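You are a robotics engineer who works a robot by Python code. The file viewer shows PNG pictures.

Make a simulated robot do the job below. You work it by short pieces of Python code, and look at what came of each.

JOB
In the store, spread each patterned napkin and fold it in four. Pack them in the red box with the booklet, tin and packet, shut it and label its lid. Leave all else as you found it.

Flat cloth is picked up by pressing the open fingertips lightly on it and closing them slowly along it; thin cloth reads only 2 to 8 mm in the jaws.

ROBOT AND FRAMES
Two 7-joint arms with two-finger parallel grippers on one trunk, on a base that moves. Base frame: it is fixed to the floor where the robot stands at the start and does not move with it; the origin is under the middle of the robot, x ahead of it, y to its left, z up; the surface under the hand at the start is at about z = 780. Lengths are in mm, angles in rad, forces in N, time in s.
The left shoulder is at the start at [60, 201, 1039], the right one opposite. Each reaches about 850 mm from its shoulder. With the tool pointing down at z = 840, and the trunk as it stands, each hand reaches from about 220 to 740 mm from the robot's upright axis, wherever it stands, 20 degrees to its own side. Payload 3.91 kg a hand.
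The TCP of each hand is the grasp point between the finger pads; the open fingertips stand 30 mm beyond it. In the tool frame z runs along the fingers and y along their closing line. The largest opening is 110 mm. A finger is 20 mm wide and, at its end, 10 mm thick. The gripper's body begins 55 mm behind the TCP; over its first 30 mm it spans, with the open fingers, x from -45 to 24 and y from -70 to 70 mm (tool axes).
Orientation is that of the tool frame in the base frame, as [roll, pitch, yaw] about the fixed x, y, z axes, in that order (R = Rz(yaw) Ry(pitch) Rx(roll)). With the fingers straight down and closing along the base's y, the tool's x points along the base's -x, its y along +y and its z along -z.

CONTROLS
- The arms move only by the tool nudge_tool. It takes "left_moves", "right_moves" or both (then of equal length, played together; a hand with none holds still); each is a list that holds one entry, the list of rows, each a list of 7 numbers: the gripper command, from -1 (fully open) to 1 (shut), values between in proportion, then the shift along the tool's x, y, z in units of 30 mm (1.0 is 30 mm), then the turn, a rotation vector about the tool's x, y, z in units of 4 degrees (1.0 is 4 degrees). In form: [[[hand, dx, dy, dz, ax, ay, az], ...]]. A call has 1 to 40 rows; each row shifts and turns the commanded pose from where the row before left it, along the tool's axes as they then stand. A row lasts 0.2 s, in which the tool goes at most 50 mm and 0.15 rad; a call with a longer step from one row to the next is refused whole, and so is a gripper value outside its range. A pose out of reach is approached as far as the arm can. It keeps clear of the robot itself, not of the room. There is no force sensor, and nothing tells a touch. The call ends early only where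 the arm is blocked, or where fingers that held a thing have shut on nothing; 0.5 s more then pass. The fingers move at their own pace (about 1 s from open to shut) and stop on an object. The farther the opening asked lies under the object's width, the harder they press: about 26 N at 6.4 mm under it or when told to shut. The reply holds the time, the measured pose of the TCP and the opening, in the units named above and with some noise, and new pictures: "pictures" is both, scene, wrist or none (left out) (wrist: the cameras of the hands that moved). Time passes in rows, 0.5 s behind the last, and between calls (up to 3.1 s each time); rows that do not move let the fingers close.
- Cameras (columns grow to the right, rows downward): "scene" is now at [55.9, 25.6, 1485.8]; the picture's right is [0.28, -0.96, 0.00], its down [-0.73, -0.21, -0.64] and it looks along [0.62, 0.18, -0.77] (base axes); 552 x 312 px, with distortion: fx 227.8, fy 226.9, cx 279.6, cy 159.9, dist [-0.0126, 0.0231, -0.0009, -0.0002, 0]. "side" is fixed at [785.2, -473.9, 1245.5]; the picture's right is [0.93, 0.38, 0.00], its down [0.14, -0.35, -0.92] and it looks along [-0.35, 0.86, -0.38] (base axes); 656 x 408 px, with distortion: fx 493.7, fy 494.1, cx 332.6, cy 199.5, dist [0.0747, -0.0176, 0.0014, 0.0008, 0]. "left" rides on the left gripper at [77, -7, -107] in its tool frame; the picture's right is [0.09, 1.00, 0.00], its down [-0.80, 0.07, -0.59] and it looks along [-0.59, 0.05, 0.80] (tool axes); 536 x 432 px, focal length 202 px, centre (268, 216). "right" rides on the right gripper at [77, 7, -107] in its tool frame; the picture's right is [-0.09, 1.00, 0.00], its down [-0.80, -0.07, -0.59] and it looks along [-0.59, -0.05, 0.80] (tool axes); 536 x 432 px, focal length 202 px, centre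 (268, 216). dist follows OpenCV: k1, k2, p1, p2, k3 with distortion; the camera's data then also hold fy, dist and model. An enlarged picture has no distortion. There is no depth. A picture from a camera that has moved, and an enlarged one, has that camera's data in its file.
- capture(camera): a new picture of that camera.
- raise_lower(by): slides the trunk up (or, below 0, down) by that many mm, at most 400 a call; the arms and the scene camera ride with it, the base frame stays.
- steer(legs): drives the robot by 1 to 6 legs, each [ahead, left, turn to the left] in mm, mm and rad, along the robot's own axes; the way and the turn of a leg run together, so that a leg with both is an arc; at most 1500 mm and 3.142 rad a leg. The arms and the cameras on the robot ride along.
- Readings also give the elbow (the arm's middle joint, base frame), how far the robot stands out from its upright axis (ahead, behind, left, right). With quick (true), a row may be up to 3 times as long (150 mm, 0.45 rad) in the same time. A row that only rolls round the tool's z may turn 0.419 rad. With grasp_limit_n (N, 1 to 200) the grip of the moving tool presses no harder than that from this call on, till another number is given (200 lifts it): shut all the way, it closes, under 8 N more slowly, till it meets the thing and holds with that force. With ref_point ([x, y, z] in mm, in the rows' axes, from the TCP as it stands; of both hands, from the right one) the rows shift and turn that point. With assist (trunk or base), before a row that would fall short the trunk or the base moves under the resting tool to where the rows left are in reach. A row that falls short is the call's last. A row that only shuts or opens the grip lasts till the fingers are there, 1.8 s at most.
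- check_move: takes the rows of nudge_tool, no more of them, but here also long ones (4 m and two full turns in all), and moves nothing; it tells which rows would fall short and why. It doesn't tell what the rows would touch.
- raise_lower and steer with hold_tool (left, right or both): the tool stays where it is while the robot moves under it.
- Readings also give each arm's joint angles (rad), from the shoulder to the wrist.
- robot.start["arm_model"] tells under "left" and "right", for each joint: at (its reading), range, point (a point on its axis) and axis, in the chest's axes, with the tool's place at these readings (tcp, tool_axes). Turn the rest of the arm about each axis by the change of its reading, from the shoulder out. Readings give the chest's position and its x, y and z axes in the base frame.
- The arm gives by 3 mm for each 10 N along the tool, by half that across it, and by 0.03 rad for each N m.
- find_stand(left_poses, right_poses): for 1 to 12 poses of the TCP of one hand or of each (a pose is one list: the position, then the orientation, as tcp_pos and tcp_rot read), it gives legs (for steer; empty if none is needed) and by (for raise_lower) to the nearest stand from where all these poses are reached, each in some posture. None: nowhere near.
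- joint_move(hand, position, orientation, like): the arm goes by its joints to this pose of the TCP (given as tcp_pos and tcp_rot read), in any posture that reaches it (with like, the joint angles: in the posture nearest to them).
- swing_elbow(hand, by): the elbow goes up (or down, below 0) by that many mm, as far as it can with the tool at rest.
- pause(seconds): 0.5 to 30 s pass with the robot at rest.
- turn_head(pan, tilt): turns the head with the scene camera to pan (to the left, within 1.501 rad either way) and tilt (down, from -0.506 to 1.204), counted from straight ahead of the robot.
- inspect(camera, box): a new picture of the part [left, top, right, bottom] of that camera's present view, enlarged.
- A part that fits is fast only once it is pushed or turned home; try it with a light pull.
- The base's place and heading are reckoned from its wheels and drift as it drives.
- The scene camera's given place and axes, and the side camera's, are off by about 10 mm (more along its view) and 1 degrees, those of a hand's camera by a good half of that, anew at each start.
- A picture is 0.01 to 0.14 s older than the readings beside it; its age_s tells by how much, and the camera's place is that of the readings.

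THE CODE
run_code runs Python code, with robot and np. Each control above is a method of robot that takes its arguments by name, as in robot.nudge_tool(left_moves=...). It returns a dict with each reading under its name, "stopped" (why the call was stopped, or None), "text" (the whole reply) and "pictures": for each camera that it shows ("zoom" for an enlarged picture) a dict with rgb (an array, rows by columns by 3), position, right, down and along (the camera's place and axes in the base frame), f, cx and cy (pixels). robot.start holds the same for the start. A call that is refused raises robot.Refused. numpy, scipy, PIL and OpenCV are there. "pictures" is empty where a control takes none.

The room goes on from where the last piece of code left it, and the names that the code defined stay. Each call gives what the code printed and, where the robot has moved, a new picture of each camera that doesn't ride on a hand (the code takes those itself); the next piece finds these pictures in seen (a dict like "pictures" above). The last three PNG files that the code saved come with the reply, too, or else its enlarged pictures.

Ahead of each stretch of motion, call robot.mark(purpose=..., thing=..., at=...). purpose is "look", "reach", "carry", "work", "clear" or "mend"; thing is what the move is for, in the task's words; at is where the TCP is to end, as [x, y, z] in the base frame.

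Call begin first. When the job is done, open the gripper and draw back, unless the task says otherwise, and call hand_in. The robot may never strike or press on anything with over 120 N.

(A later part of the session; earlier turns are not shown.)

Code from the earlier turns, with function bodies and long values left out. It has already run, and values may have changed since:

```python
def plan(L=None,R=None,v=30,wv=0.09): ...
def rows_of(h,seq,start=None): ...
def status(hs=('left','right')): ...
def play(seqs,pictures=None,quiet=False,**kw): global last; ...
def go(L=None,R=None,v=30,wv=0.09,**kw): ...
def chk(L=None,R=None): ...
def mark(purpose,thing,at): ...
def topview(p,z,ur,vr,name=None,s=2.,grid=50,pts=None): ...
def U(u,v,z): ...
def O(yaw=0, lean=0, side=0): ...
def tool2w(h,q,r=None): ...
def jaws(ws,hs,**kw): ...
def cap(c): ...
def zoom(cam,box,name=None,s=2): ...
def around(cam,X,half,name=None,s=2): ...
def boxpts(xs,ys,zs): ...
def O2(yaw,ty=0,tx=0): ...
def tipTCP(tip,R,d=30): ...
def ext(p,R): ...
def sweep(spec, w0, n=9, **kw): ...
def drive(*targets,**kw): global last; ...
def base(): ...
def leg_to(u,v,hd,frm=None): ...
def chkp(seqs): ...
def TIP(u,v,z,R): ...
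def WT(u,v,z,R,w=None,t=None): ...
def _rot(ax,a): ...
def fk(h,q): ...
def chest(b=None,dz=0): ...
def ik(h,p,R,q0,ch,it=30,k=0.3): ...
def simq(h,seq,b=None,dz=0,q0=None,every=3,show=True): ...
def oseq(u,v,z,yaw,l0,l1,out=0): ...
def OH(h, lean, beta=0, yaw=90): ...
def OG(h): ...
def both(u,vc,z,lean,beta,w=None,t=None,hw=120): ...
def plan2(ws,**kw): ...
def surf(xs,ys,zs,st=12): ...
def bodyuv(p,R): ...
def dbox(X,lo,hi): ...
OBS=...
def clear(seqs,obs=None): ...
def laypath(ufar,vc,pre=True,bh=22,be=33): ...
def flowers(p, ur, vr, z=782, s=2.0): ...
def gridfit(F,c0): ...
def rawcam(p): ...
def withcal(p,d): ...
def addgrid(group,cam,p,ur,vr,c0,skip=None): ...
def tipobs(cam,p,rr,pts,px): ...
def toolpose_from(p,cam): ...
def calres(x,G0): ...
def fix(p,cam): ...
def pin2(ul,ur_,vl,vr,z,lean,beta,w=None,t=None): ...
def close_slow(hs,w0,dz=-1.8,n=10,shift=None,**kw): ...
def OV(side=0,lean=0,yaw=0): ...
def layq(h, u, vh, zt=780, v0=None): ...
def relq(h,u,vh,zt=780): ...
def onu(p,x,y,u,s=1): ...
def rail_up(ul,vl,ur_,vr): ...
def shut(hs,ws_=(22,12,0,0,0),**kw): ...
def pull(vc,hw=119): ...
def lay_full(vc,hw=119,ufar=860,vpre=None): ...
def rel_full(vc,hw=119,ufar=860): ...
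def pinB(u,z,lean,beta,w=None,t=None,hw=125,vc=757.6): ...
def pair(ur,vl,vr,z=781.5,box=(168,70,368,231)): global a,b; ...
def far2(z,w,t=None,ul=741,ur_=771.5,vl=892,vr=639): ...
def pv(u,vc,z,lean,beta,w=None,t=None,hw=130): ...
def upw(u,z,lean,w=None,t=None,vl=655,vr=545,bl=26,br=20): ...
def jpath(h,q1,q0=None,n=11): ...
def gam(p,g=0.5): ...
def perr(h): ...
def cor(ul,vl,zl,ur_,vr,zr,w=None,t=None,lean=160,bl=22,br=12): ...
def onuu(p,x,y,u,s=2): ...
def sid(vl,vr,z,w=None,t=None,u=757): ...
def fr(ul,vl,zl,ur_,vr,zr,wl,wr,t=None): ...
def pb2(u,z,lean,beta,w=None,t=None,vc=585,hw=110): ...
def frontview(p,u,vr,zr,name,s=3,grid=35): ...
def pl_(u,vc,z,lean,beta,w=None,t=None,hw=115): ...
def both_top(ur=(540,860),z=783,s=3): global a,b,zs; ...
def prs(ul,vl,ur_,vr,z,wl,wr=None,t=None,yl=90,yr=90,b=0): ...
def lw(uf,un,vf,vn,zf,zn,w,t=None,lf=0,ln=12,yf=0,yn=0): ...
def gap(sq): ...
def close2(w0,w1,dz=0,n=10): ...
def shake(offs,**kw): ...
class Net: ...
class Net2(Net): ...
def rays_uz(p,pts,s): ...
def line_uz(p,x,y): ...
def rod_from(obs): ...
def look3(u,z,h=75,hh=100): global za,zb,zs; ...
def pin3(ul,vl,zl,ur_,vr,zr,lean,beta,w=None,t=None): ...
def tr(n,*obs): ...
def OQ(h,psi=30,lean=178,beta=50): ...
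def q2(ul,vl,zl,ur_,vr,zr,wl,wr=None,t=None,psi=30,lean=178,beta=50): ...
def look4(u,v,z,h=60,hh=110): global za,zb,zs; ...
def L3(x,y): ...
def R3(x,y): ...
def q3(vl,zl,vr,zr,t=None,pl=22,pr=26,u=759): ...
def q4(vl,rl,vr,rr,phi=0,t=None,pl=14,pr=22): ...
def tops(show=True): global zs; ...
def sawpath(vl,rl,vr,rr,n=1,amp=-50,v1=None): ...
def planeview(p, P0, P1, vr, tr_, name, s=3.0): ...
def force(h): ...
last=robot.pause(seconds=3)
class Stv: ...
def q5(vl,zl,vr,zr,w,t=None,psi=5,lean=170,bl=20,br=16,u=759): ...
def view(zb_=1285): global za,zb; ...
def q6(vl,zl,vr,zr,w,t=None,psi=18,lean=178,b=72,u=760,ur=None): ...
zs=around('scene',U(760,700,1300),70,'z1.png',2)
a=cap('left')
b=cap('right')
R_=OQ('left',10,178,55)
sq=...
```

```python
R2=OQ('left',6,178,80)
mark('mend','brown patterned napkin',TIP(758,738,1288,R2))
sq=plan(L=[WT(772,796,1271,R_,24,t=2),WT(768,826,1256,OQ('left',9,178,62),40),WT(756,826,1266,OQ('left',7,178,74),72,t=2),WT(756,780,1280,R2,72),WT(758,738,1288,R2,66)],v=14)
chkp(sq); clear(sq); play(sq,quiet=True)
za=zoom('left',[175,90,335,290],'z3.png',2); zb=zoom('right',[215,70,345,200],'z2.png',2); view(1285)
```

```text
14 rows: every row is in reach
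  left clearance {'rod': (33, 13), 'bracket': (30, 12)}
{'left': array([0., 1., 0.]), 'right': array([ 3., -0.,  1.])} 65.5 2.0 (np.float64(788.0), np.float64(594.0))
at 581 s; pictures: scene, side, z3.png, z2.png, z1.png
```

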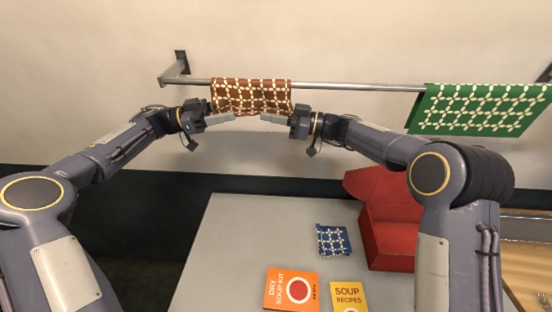

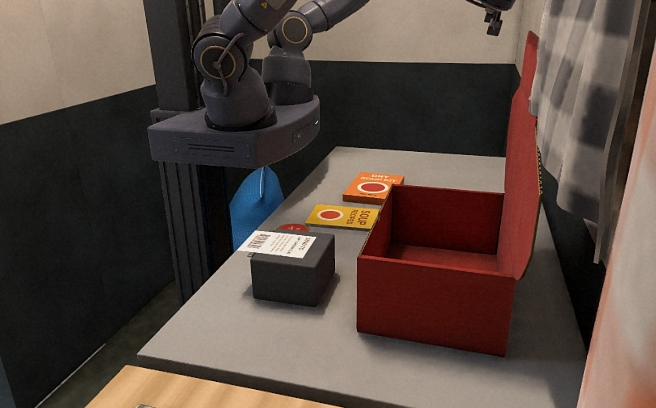

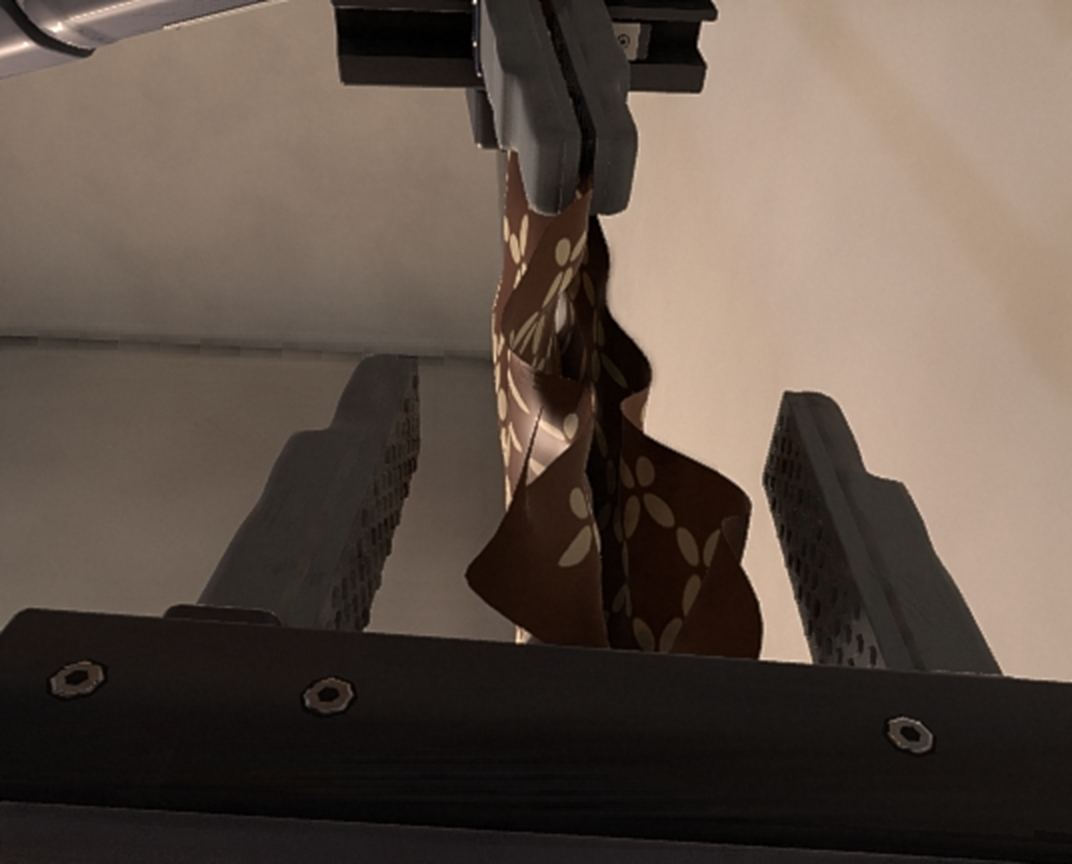

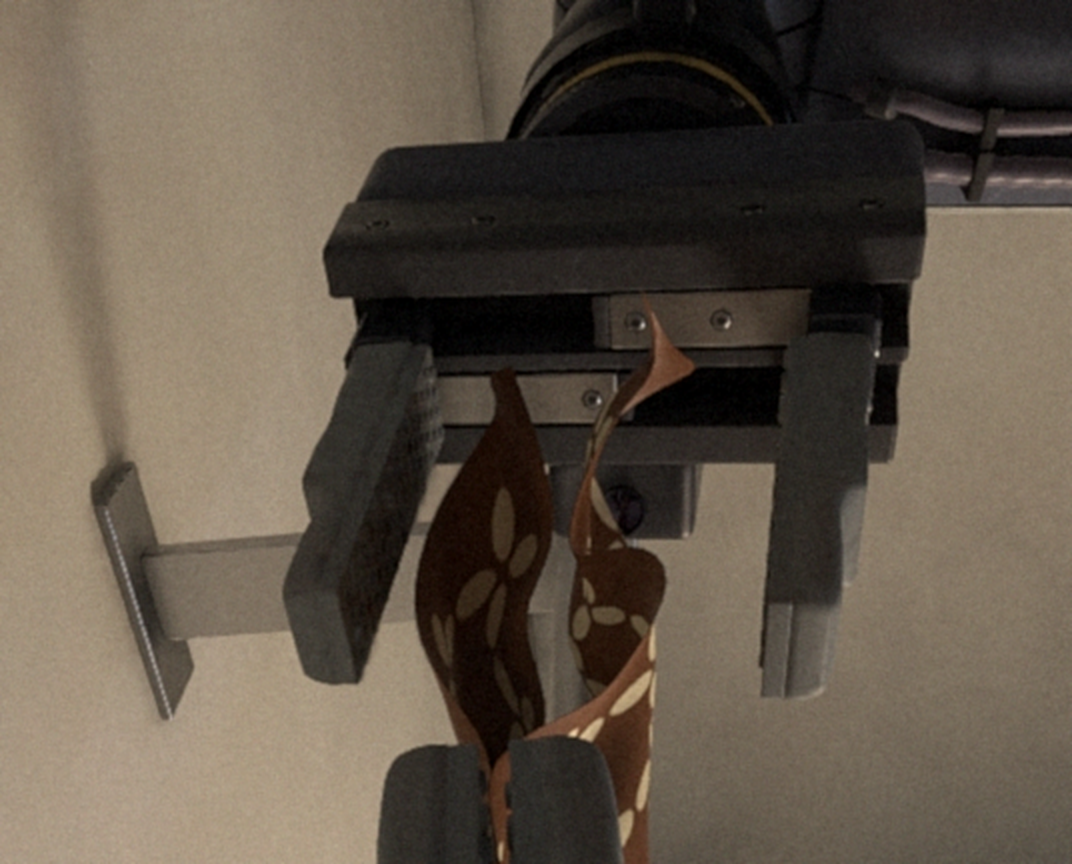

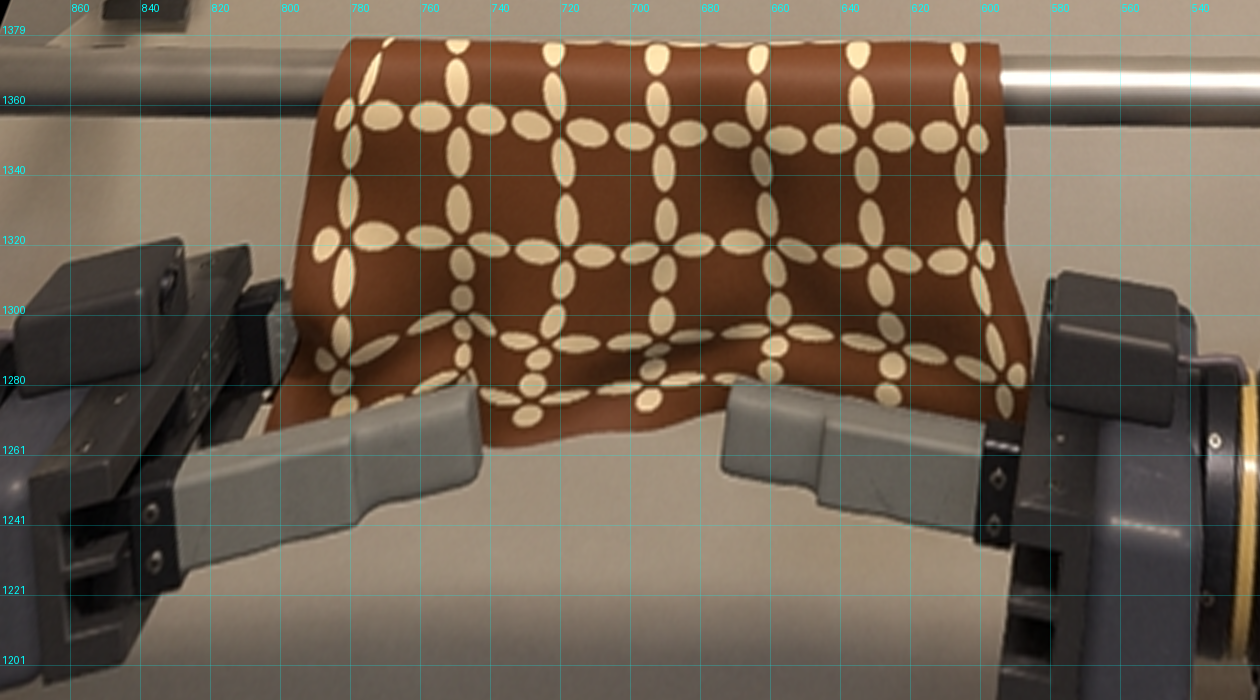

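```python
tr('back bulge',(zb,415,600),(za,750,505))
tr('back corner',(zb,502,370),(za,760,640))
tr('front notch',(zb,572,550),(za,590,390))
tr('front bulge',(zb,665,575),(za,510,350))
tr('front corner',(zb,645,292),(za,541,410))
tr('front side',(zb,693,366),(za,467,575))
tr('back flower',(zb,503,575),(za,698,570))
tr('back flower b',(zb,503,575),(za,636,492))
```

```text
back bulge [ 784.3  758.5 1289.2] [0.3, 0.3]
back corner [ 770.4  803.7 1267.8] [0.4, 0.4]
front notch [ 755.7  745.4 1276. ] [0.5, 0.5]
front bulge [ 741.9  735.2 1276. ] [0.1, 0.1]
front corner [ 743.6  783.2 1250.9] [0.4, 0.4]
front side [ 735.7  794.9 1267.2] [0.6, 0.6]
back flower [ 771.8  771.9 1291.9] [1.1, 1.1]
back flower b [ 766.2  758.4 1286.4] [2.9, 2.9]
at 581 s; pictures: none, as the robot has not moved
```

```python
R3=OQ('left',6,178,70)
mark('mend','brown patterned napkin',TIP(760,740,1275,R3))
sq=plan(L=[WT(760,740,1290,R3,30,t=2),WT(760,740,1290,R3,0,t=1)]); play(sq,quiet=True); print(last['left_grip_width'])
view(1285)
R4=OQ('right',6,178,84)
sq=plan(L=[WT(760,742,1276,OQ('left',6,178,76),0,t=4)],R=[WT(761,669,1265,R4,0,t=4)]); play(sq,quiet=True)
za=zoom('left',[175,90,335,290],'z3.png',2); zb=zoom('right',[215,70,345,200],'z2.png',2); view(1275)
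```

```text
2.2
{'left': array([ 5.,  2., -3.]), 'right': array([ 3., -0.,  1.])} 2.2 2.0 (np.float64(789.0), np.float64(594.0))
{'left': array([ 3., -0., 10.]), 'right': array([ 2.,  3., 11.])} 2.2 2.0 (np.float64(786.0), np.float64(596.0))
at 588 s; pictures: scene, side, z3.png, z2.png, z1.png
```

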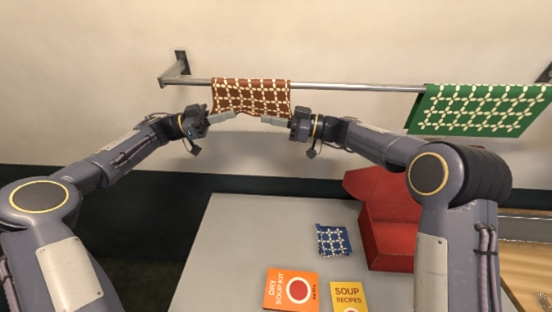

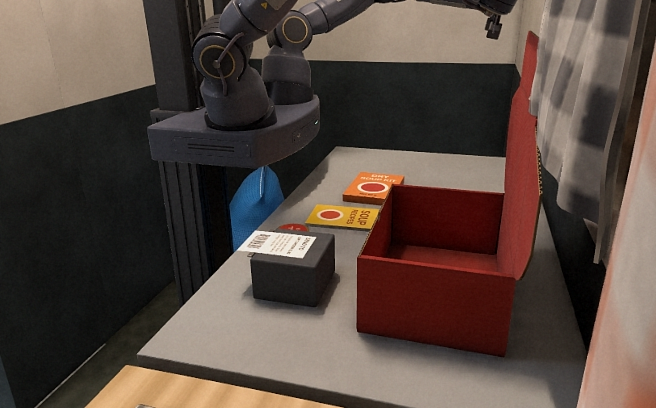

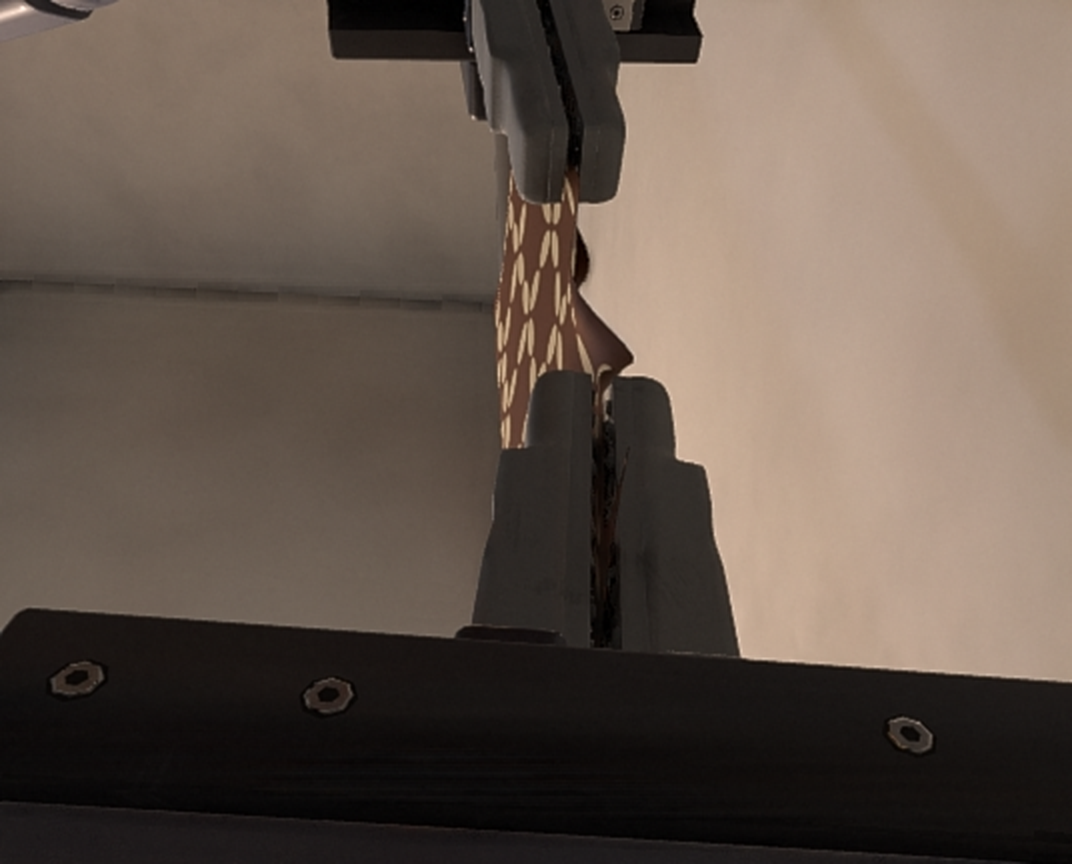

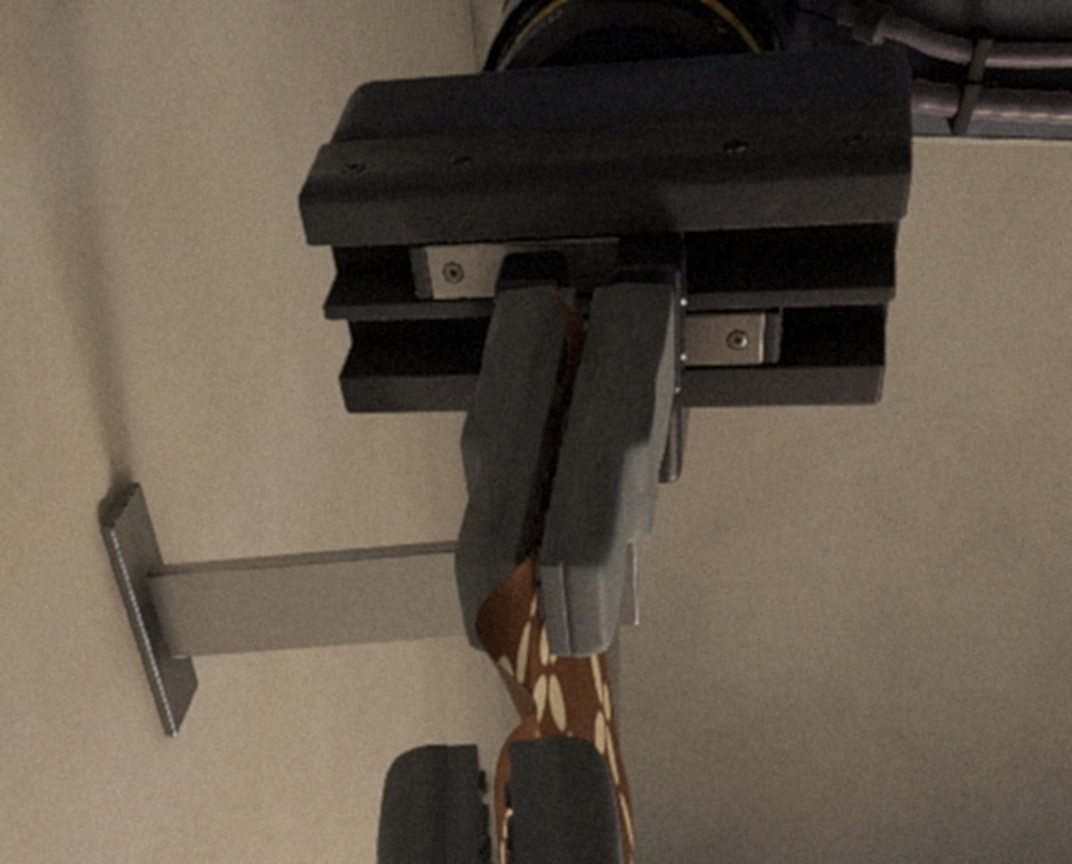

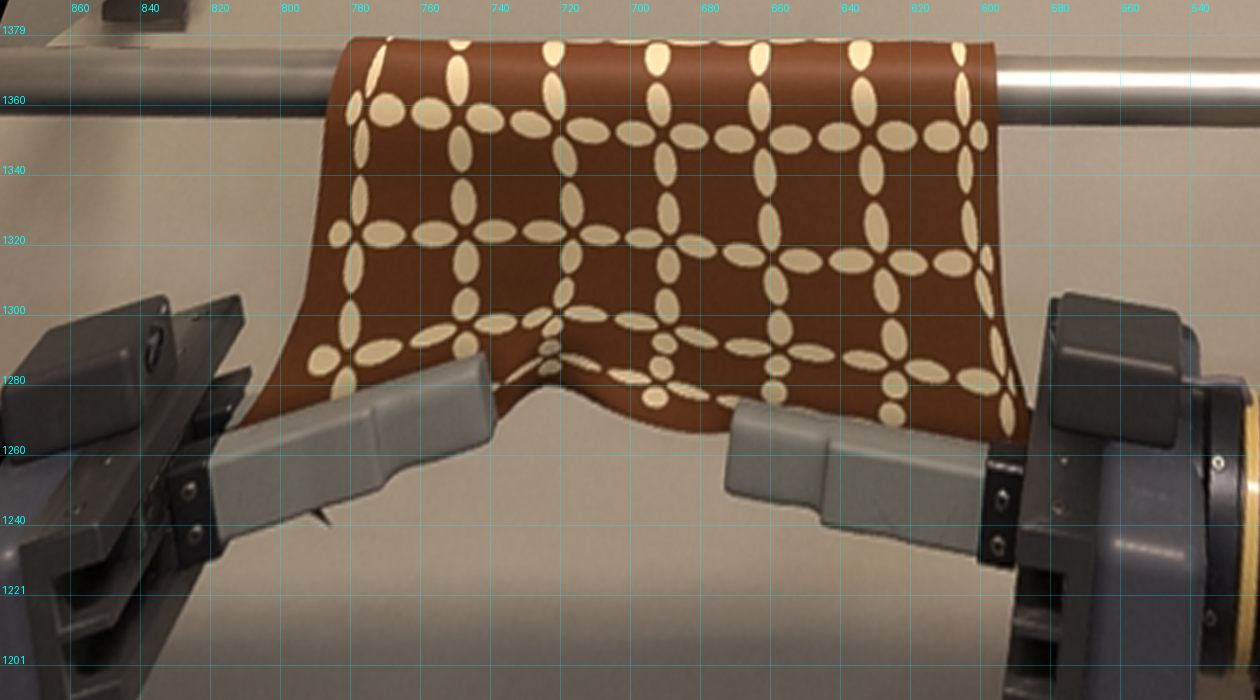

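```python
sq=plan(L=[WT(760,744,1261,OQ('left',6,178,94),0,t=5)],R=[WT(761,668,1254,OQ('right',6,178,95),0,t=5)]); chkp(sq); clear(sq); play(sq,quiet=True)
za=zoom('left',[175,90,335,290],'z3.png',2); zb=zoom('right',[215,70,345,200],'z2.png',2); view(1265); status()
```

```text
5 rows: every row is in reach
  left clearance {'rod': (29, 4), 'bracket': (12, 4)}
  right clearance {'rod': (25, 4)}
{'left': array([ 1., -0.,  8.]), 'right': array([-0.,  0.,  2.])} 2.2 2.0 (np.float64(786.0), np.float64(598.0))
left uvz [ 758.4  773.1 1265.3] err [ 1.4 -0.7  2.2] rot err 0.1 w 2.2 elbow [ 423.  980. 1302.] q [0.515, 0.859, 0.656, 0.904, -2.464, -1.447, 1.545]
right uvz [ 757.2  638.4 1257.2] err [-0.7  0.1  0.6] rot err 0.4 w 2.0 elbow [ 443.  371. 1371.] q [-0.267, 0.852, -0.176, 1.089, 1.353, 1.239, -1.82]
at 590 s; pictures: scene, side, z3.png, z2.png, z1.png
```

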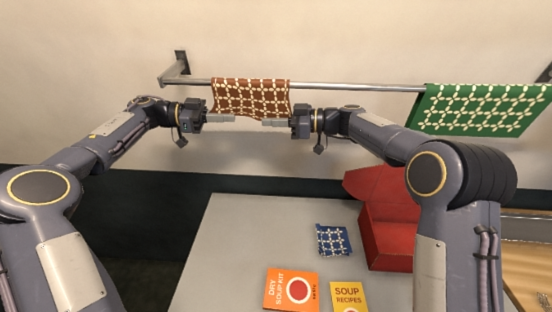

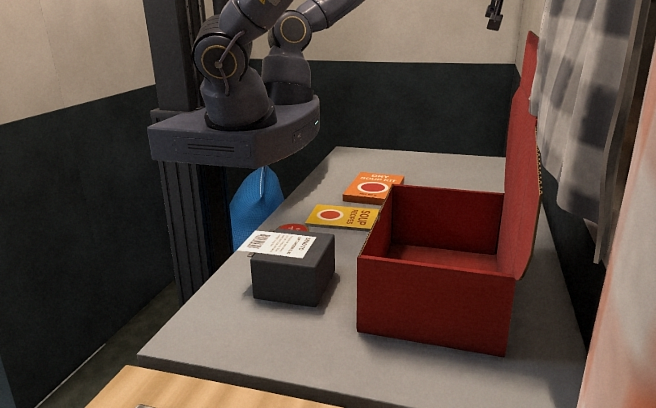

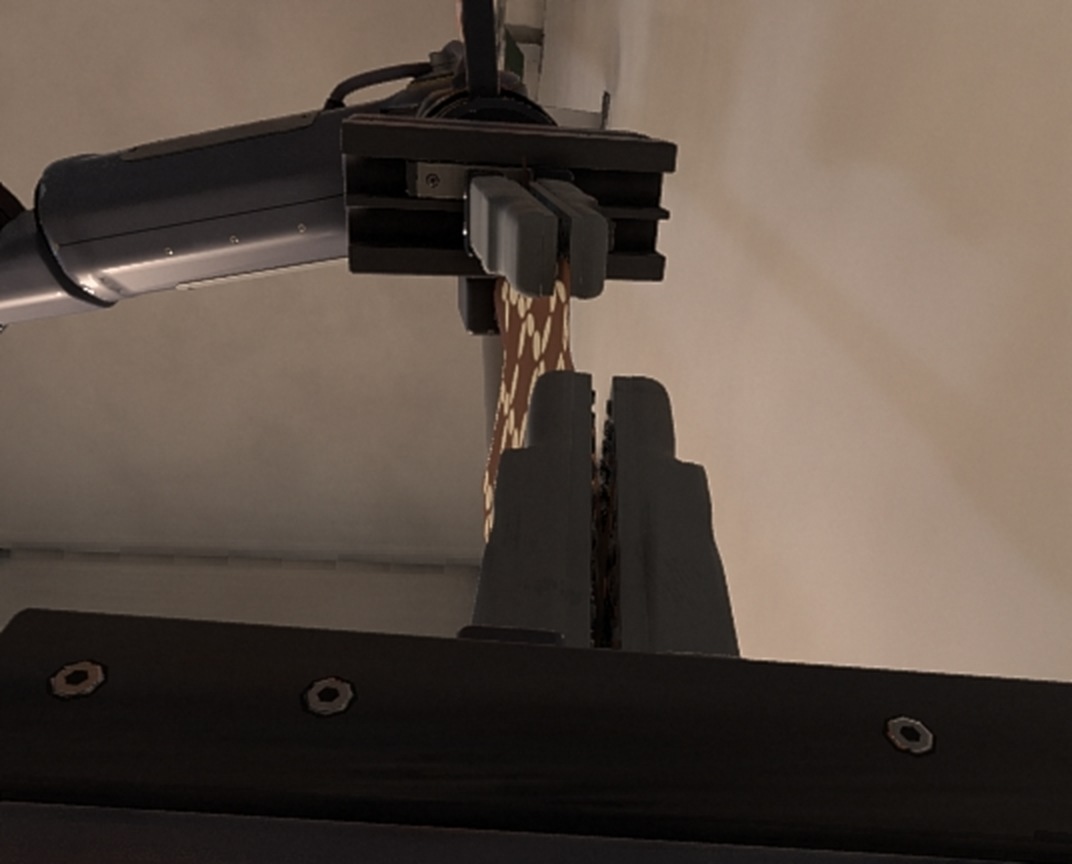

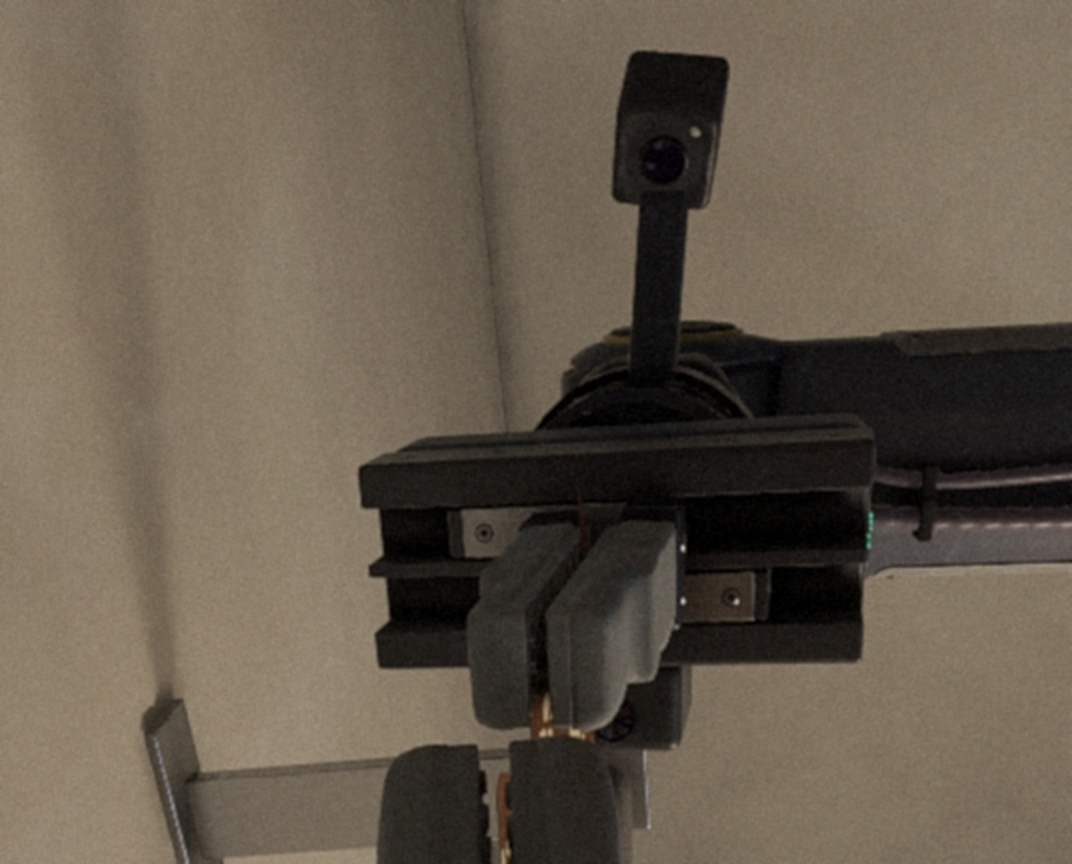

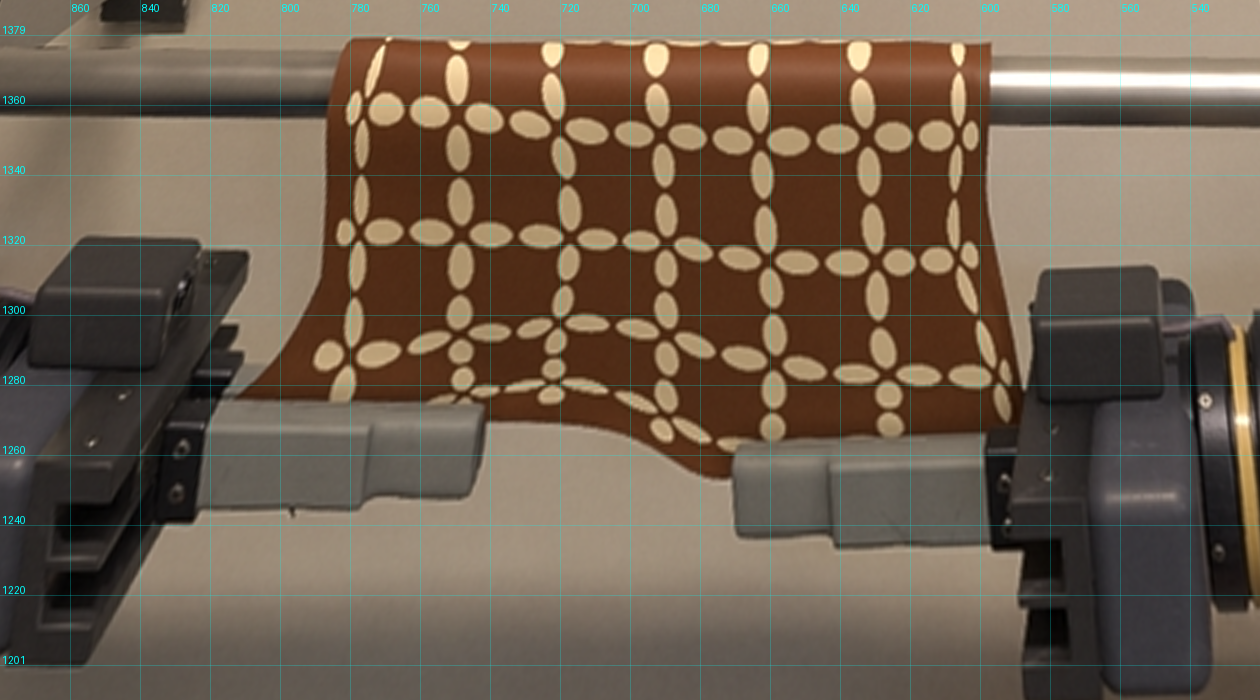

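```python
sq=plan(L=[WT(760,744,1252,OQ('left',6,178,92),0,t=6)],R=[WT(761,668,1243,OQ('right',6,178,94),0,t=6)]); play(sq,quiet=True,grasp_limit_n=6)
za=zoom('left',[175,90,335,290],'z3.png',2); zb=zoom('right',[215,70,345,200],'z2.png',2); view(1255); status()
```

```text
{'left': array([ 3., -2.,  7.]), 'right': array([1., 1., 2.])} 2.0 2.0 (np.float64(786.0), np.float64(608.0))
left uvz [ 758.6  772.6 1255.1] err [ 1.7 -1.2  2.1] rot err 0.2 w 2.0 elbow [ 424.  984. 1296.] q [0.531, 0.878, 0.665, 0.929, -2.445, -1.438, 1.506]
right uvz [ 757.5  638.6 1245.7] err [-0.5  0.3  0.6] rot err 0.5 w 2.0 elbow [ 447.  369. 1366.] q [-0.251, 0.866, -0.161, 1.108, 1.37, 1.239, -1.862]
at 592 s; pictures: scene, side, z3.png, z2.png, z1.png
```

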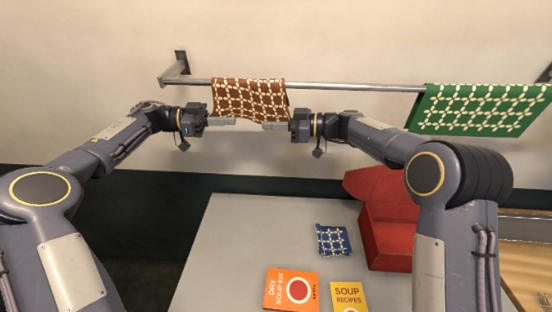

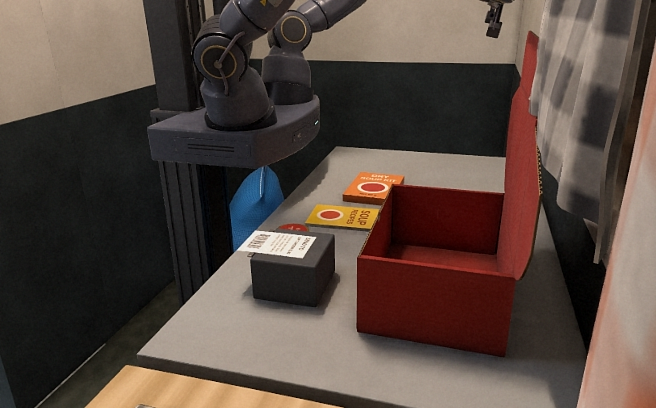

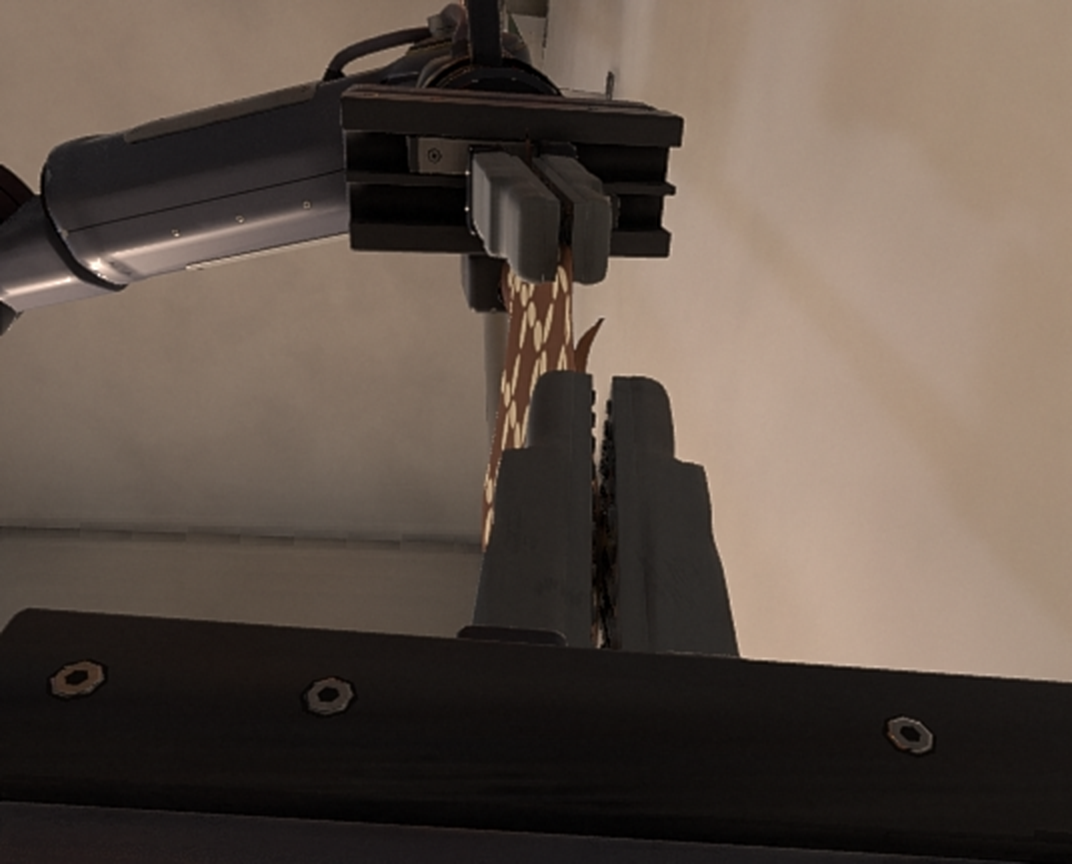

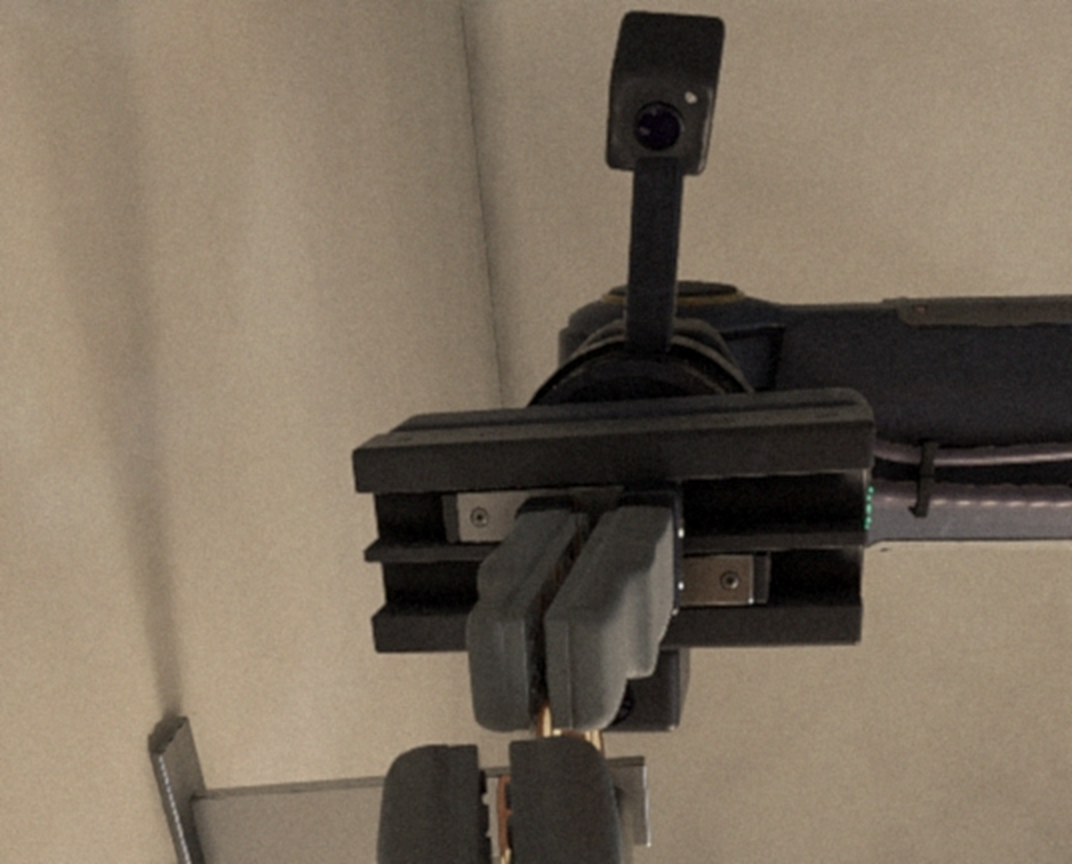

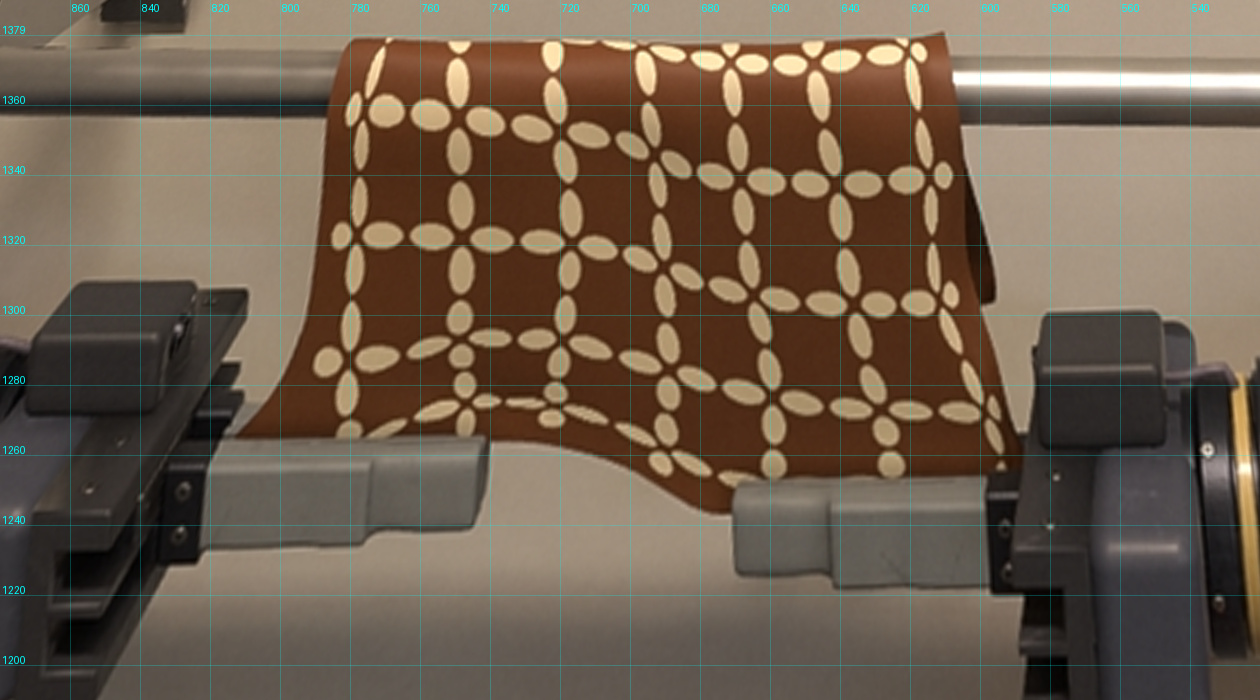

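```python
mark('mend','brown patterned napkin',TIP(765,560,1250,OQ('right',10,178,60)))
sq=plan(L=[WT(760,744,1257,OQ('left',6,178,90),0,t=3),WT(760,744,1257.2,OQ('left',6,178,90),0,t=2),WT(760,744,1257,OQ('left',6,178,90),0,t=2),WT(760,744,1257.2,OQ('left',6,178,90),0,t=2)],
        R=[WT(761,668,1253,OQ('right',6,178,90),0,t=3),WT(761,666,1250,OQ('right',6,178,88),36,t=2),WT(762,625,1228,OQ('right',8,178,74),36),WT(765,575,1232,OQ('right',10,178,58),36)],v=22)
chkp(sq); clear(sq); play(sq,quiet=True,grasp_limit_n=200)
za=zoom('left',[175,90,335,290],'z3.png',2); zb=zoom('right',[195,70,345,250],'z2.png',2); view(1265); status()
```

```text
11 rows: every row is in reach
  left clearance {'bracket': (29, 0)}
  right clearance {'lid': (24, 10), 'wingL': (0, 9), 'rod': (42, 0)}
{'left': array([7., 1., 1.]), 'right': array([ 1., -2.,  4.])} 2.0 35.8 (np.float64(786.0), np.float64(605.0))
left uvz [ 759.1  773.3 1258.4] err [ 2.3 -0.5  1.2] rot err 0.3 w 2.0 elbow [ 424.  986. 1294.] q [0.539, 0.885, 0.675, 0.932, -2.421, -1.438, 1.501]
right uvz [ 759.5  549.9 1217. ] err [-0.5 -0.2  0.9] rot err 0.3 w 35.8 elbow [ 485.  304. 1298.] q [0.07, 1.021, 0.079, 1.255, 1.765, 1.564, -2.32]
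at 595 s; pictures: scene, side, z3.png, z2.png, z1.png
```

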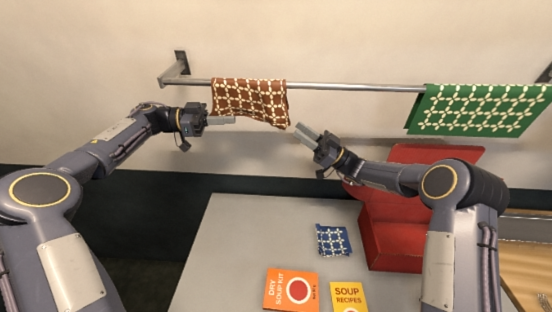

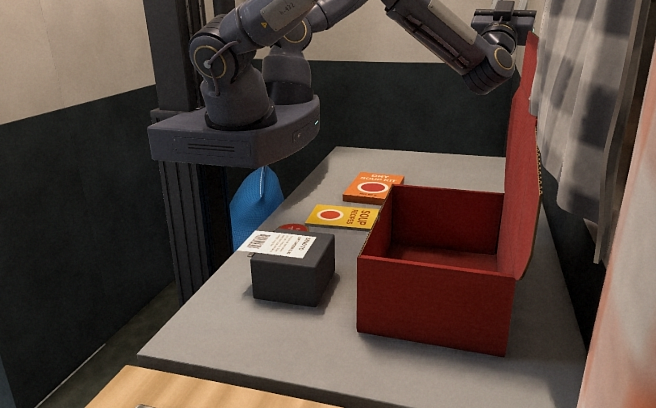

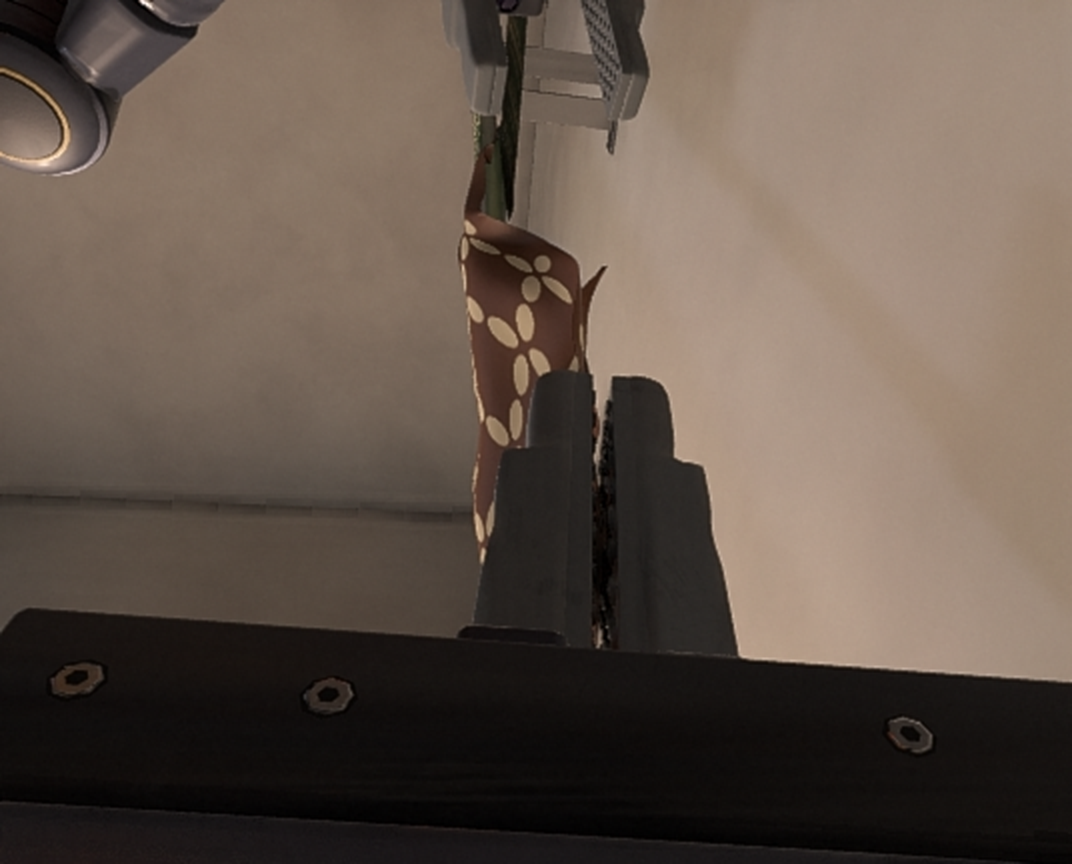

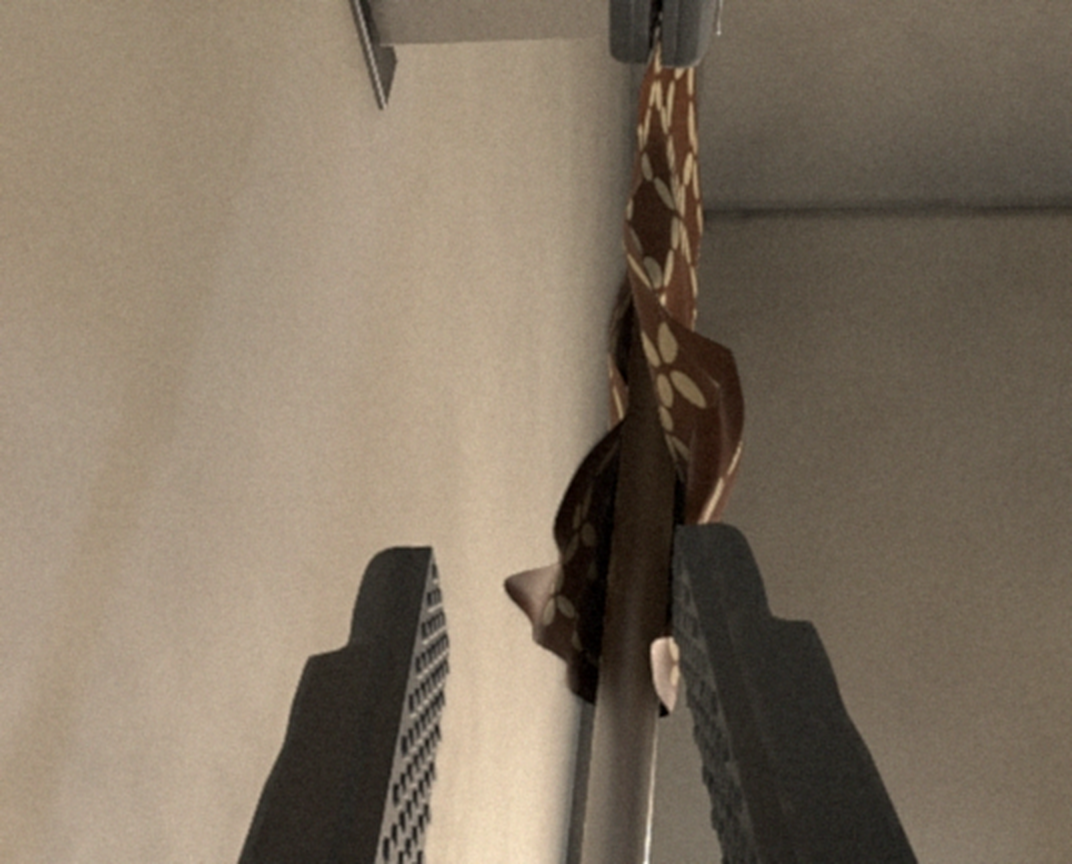

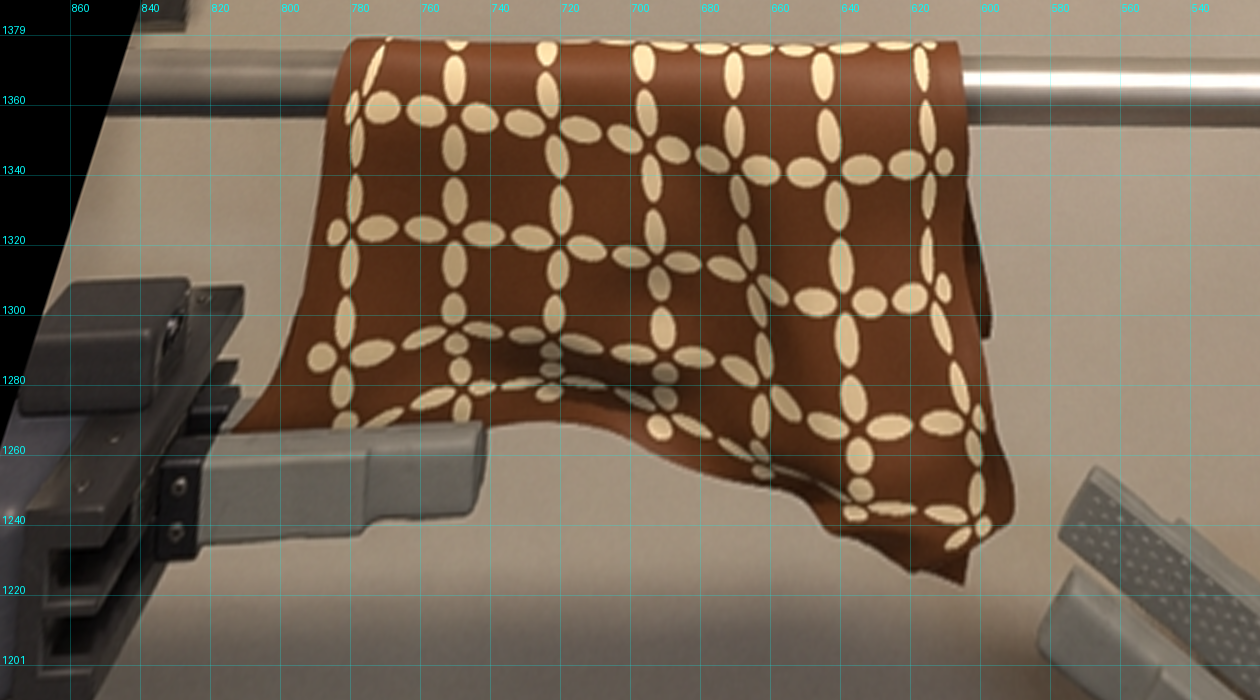

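```python
print(OBS)
z1_=around('scene',U(760,400,1100),70,'z1.png',2)
z2_=zoom('side',[420,0,600,112],'z2.png',2)
```

```text
{'table': ([285, -130, 700], [895, 952, 780]), 'wall': ([912, -999, 0], [999, 2000, 2000]), 'packet': ([422, 470, 780], [556, 652, 802]), 'box': ([572, -2, 780], [778, 303, 913]), 'lid': ([772, -2, 913], [782, 303, 1190]), 'wingL': ([772, 303, 935], [782, 402, 1110]), 'green': ([742, -5, 1237], [774, 282, 1385]), 'rod': ([748, -130, 1350], [772, 930, 1380]), 'bracket': ([745, 915, 1335], [912, 965, 1385])}
at 595 s; pictures: z1.png, z2.png
```

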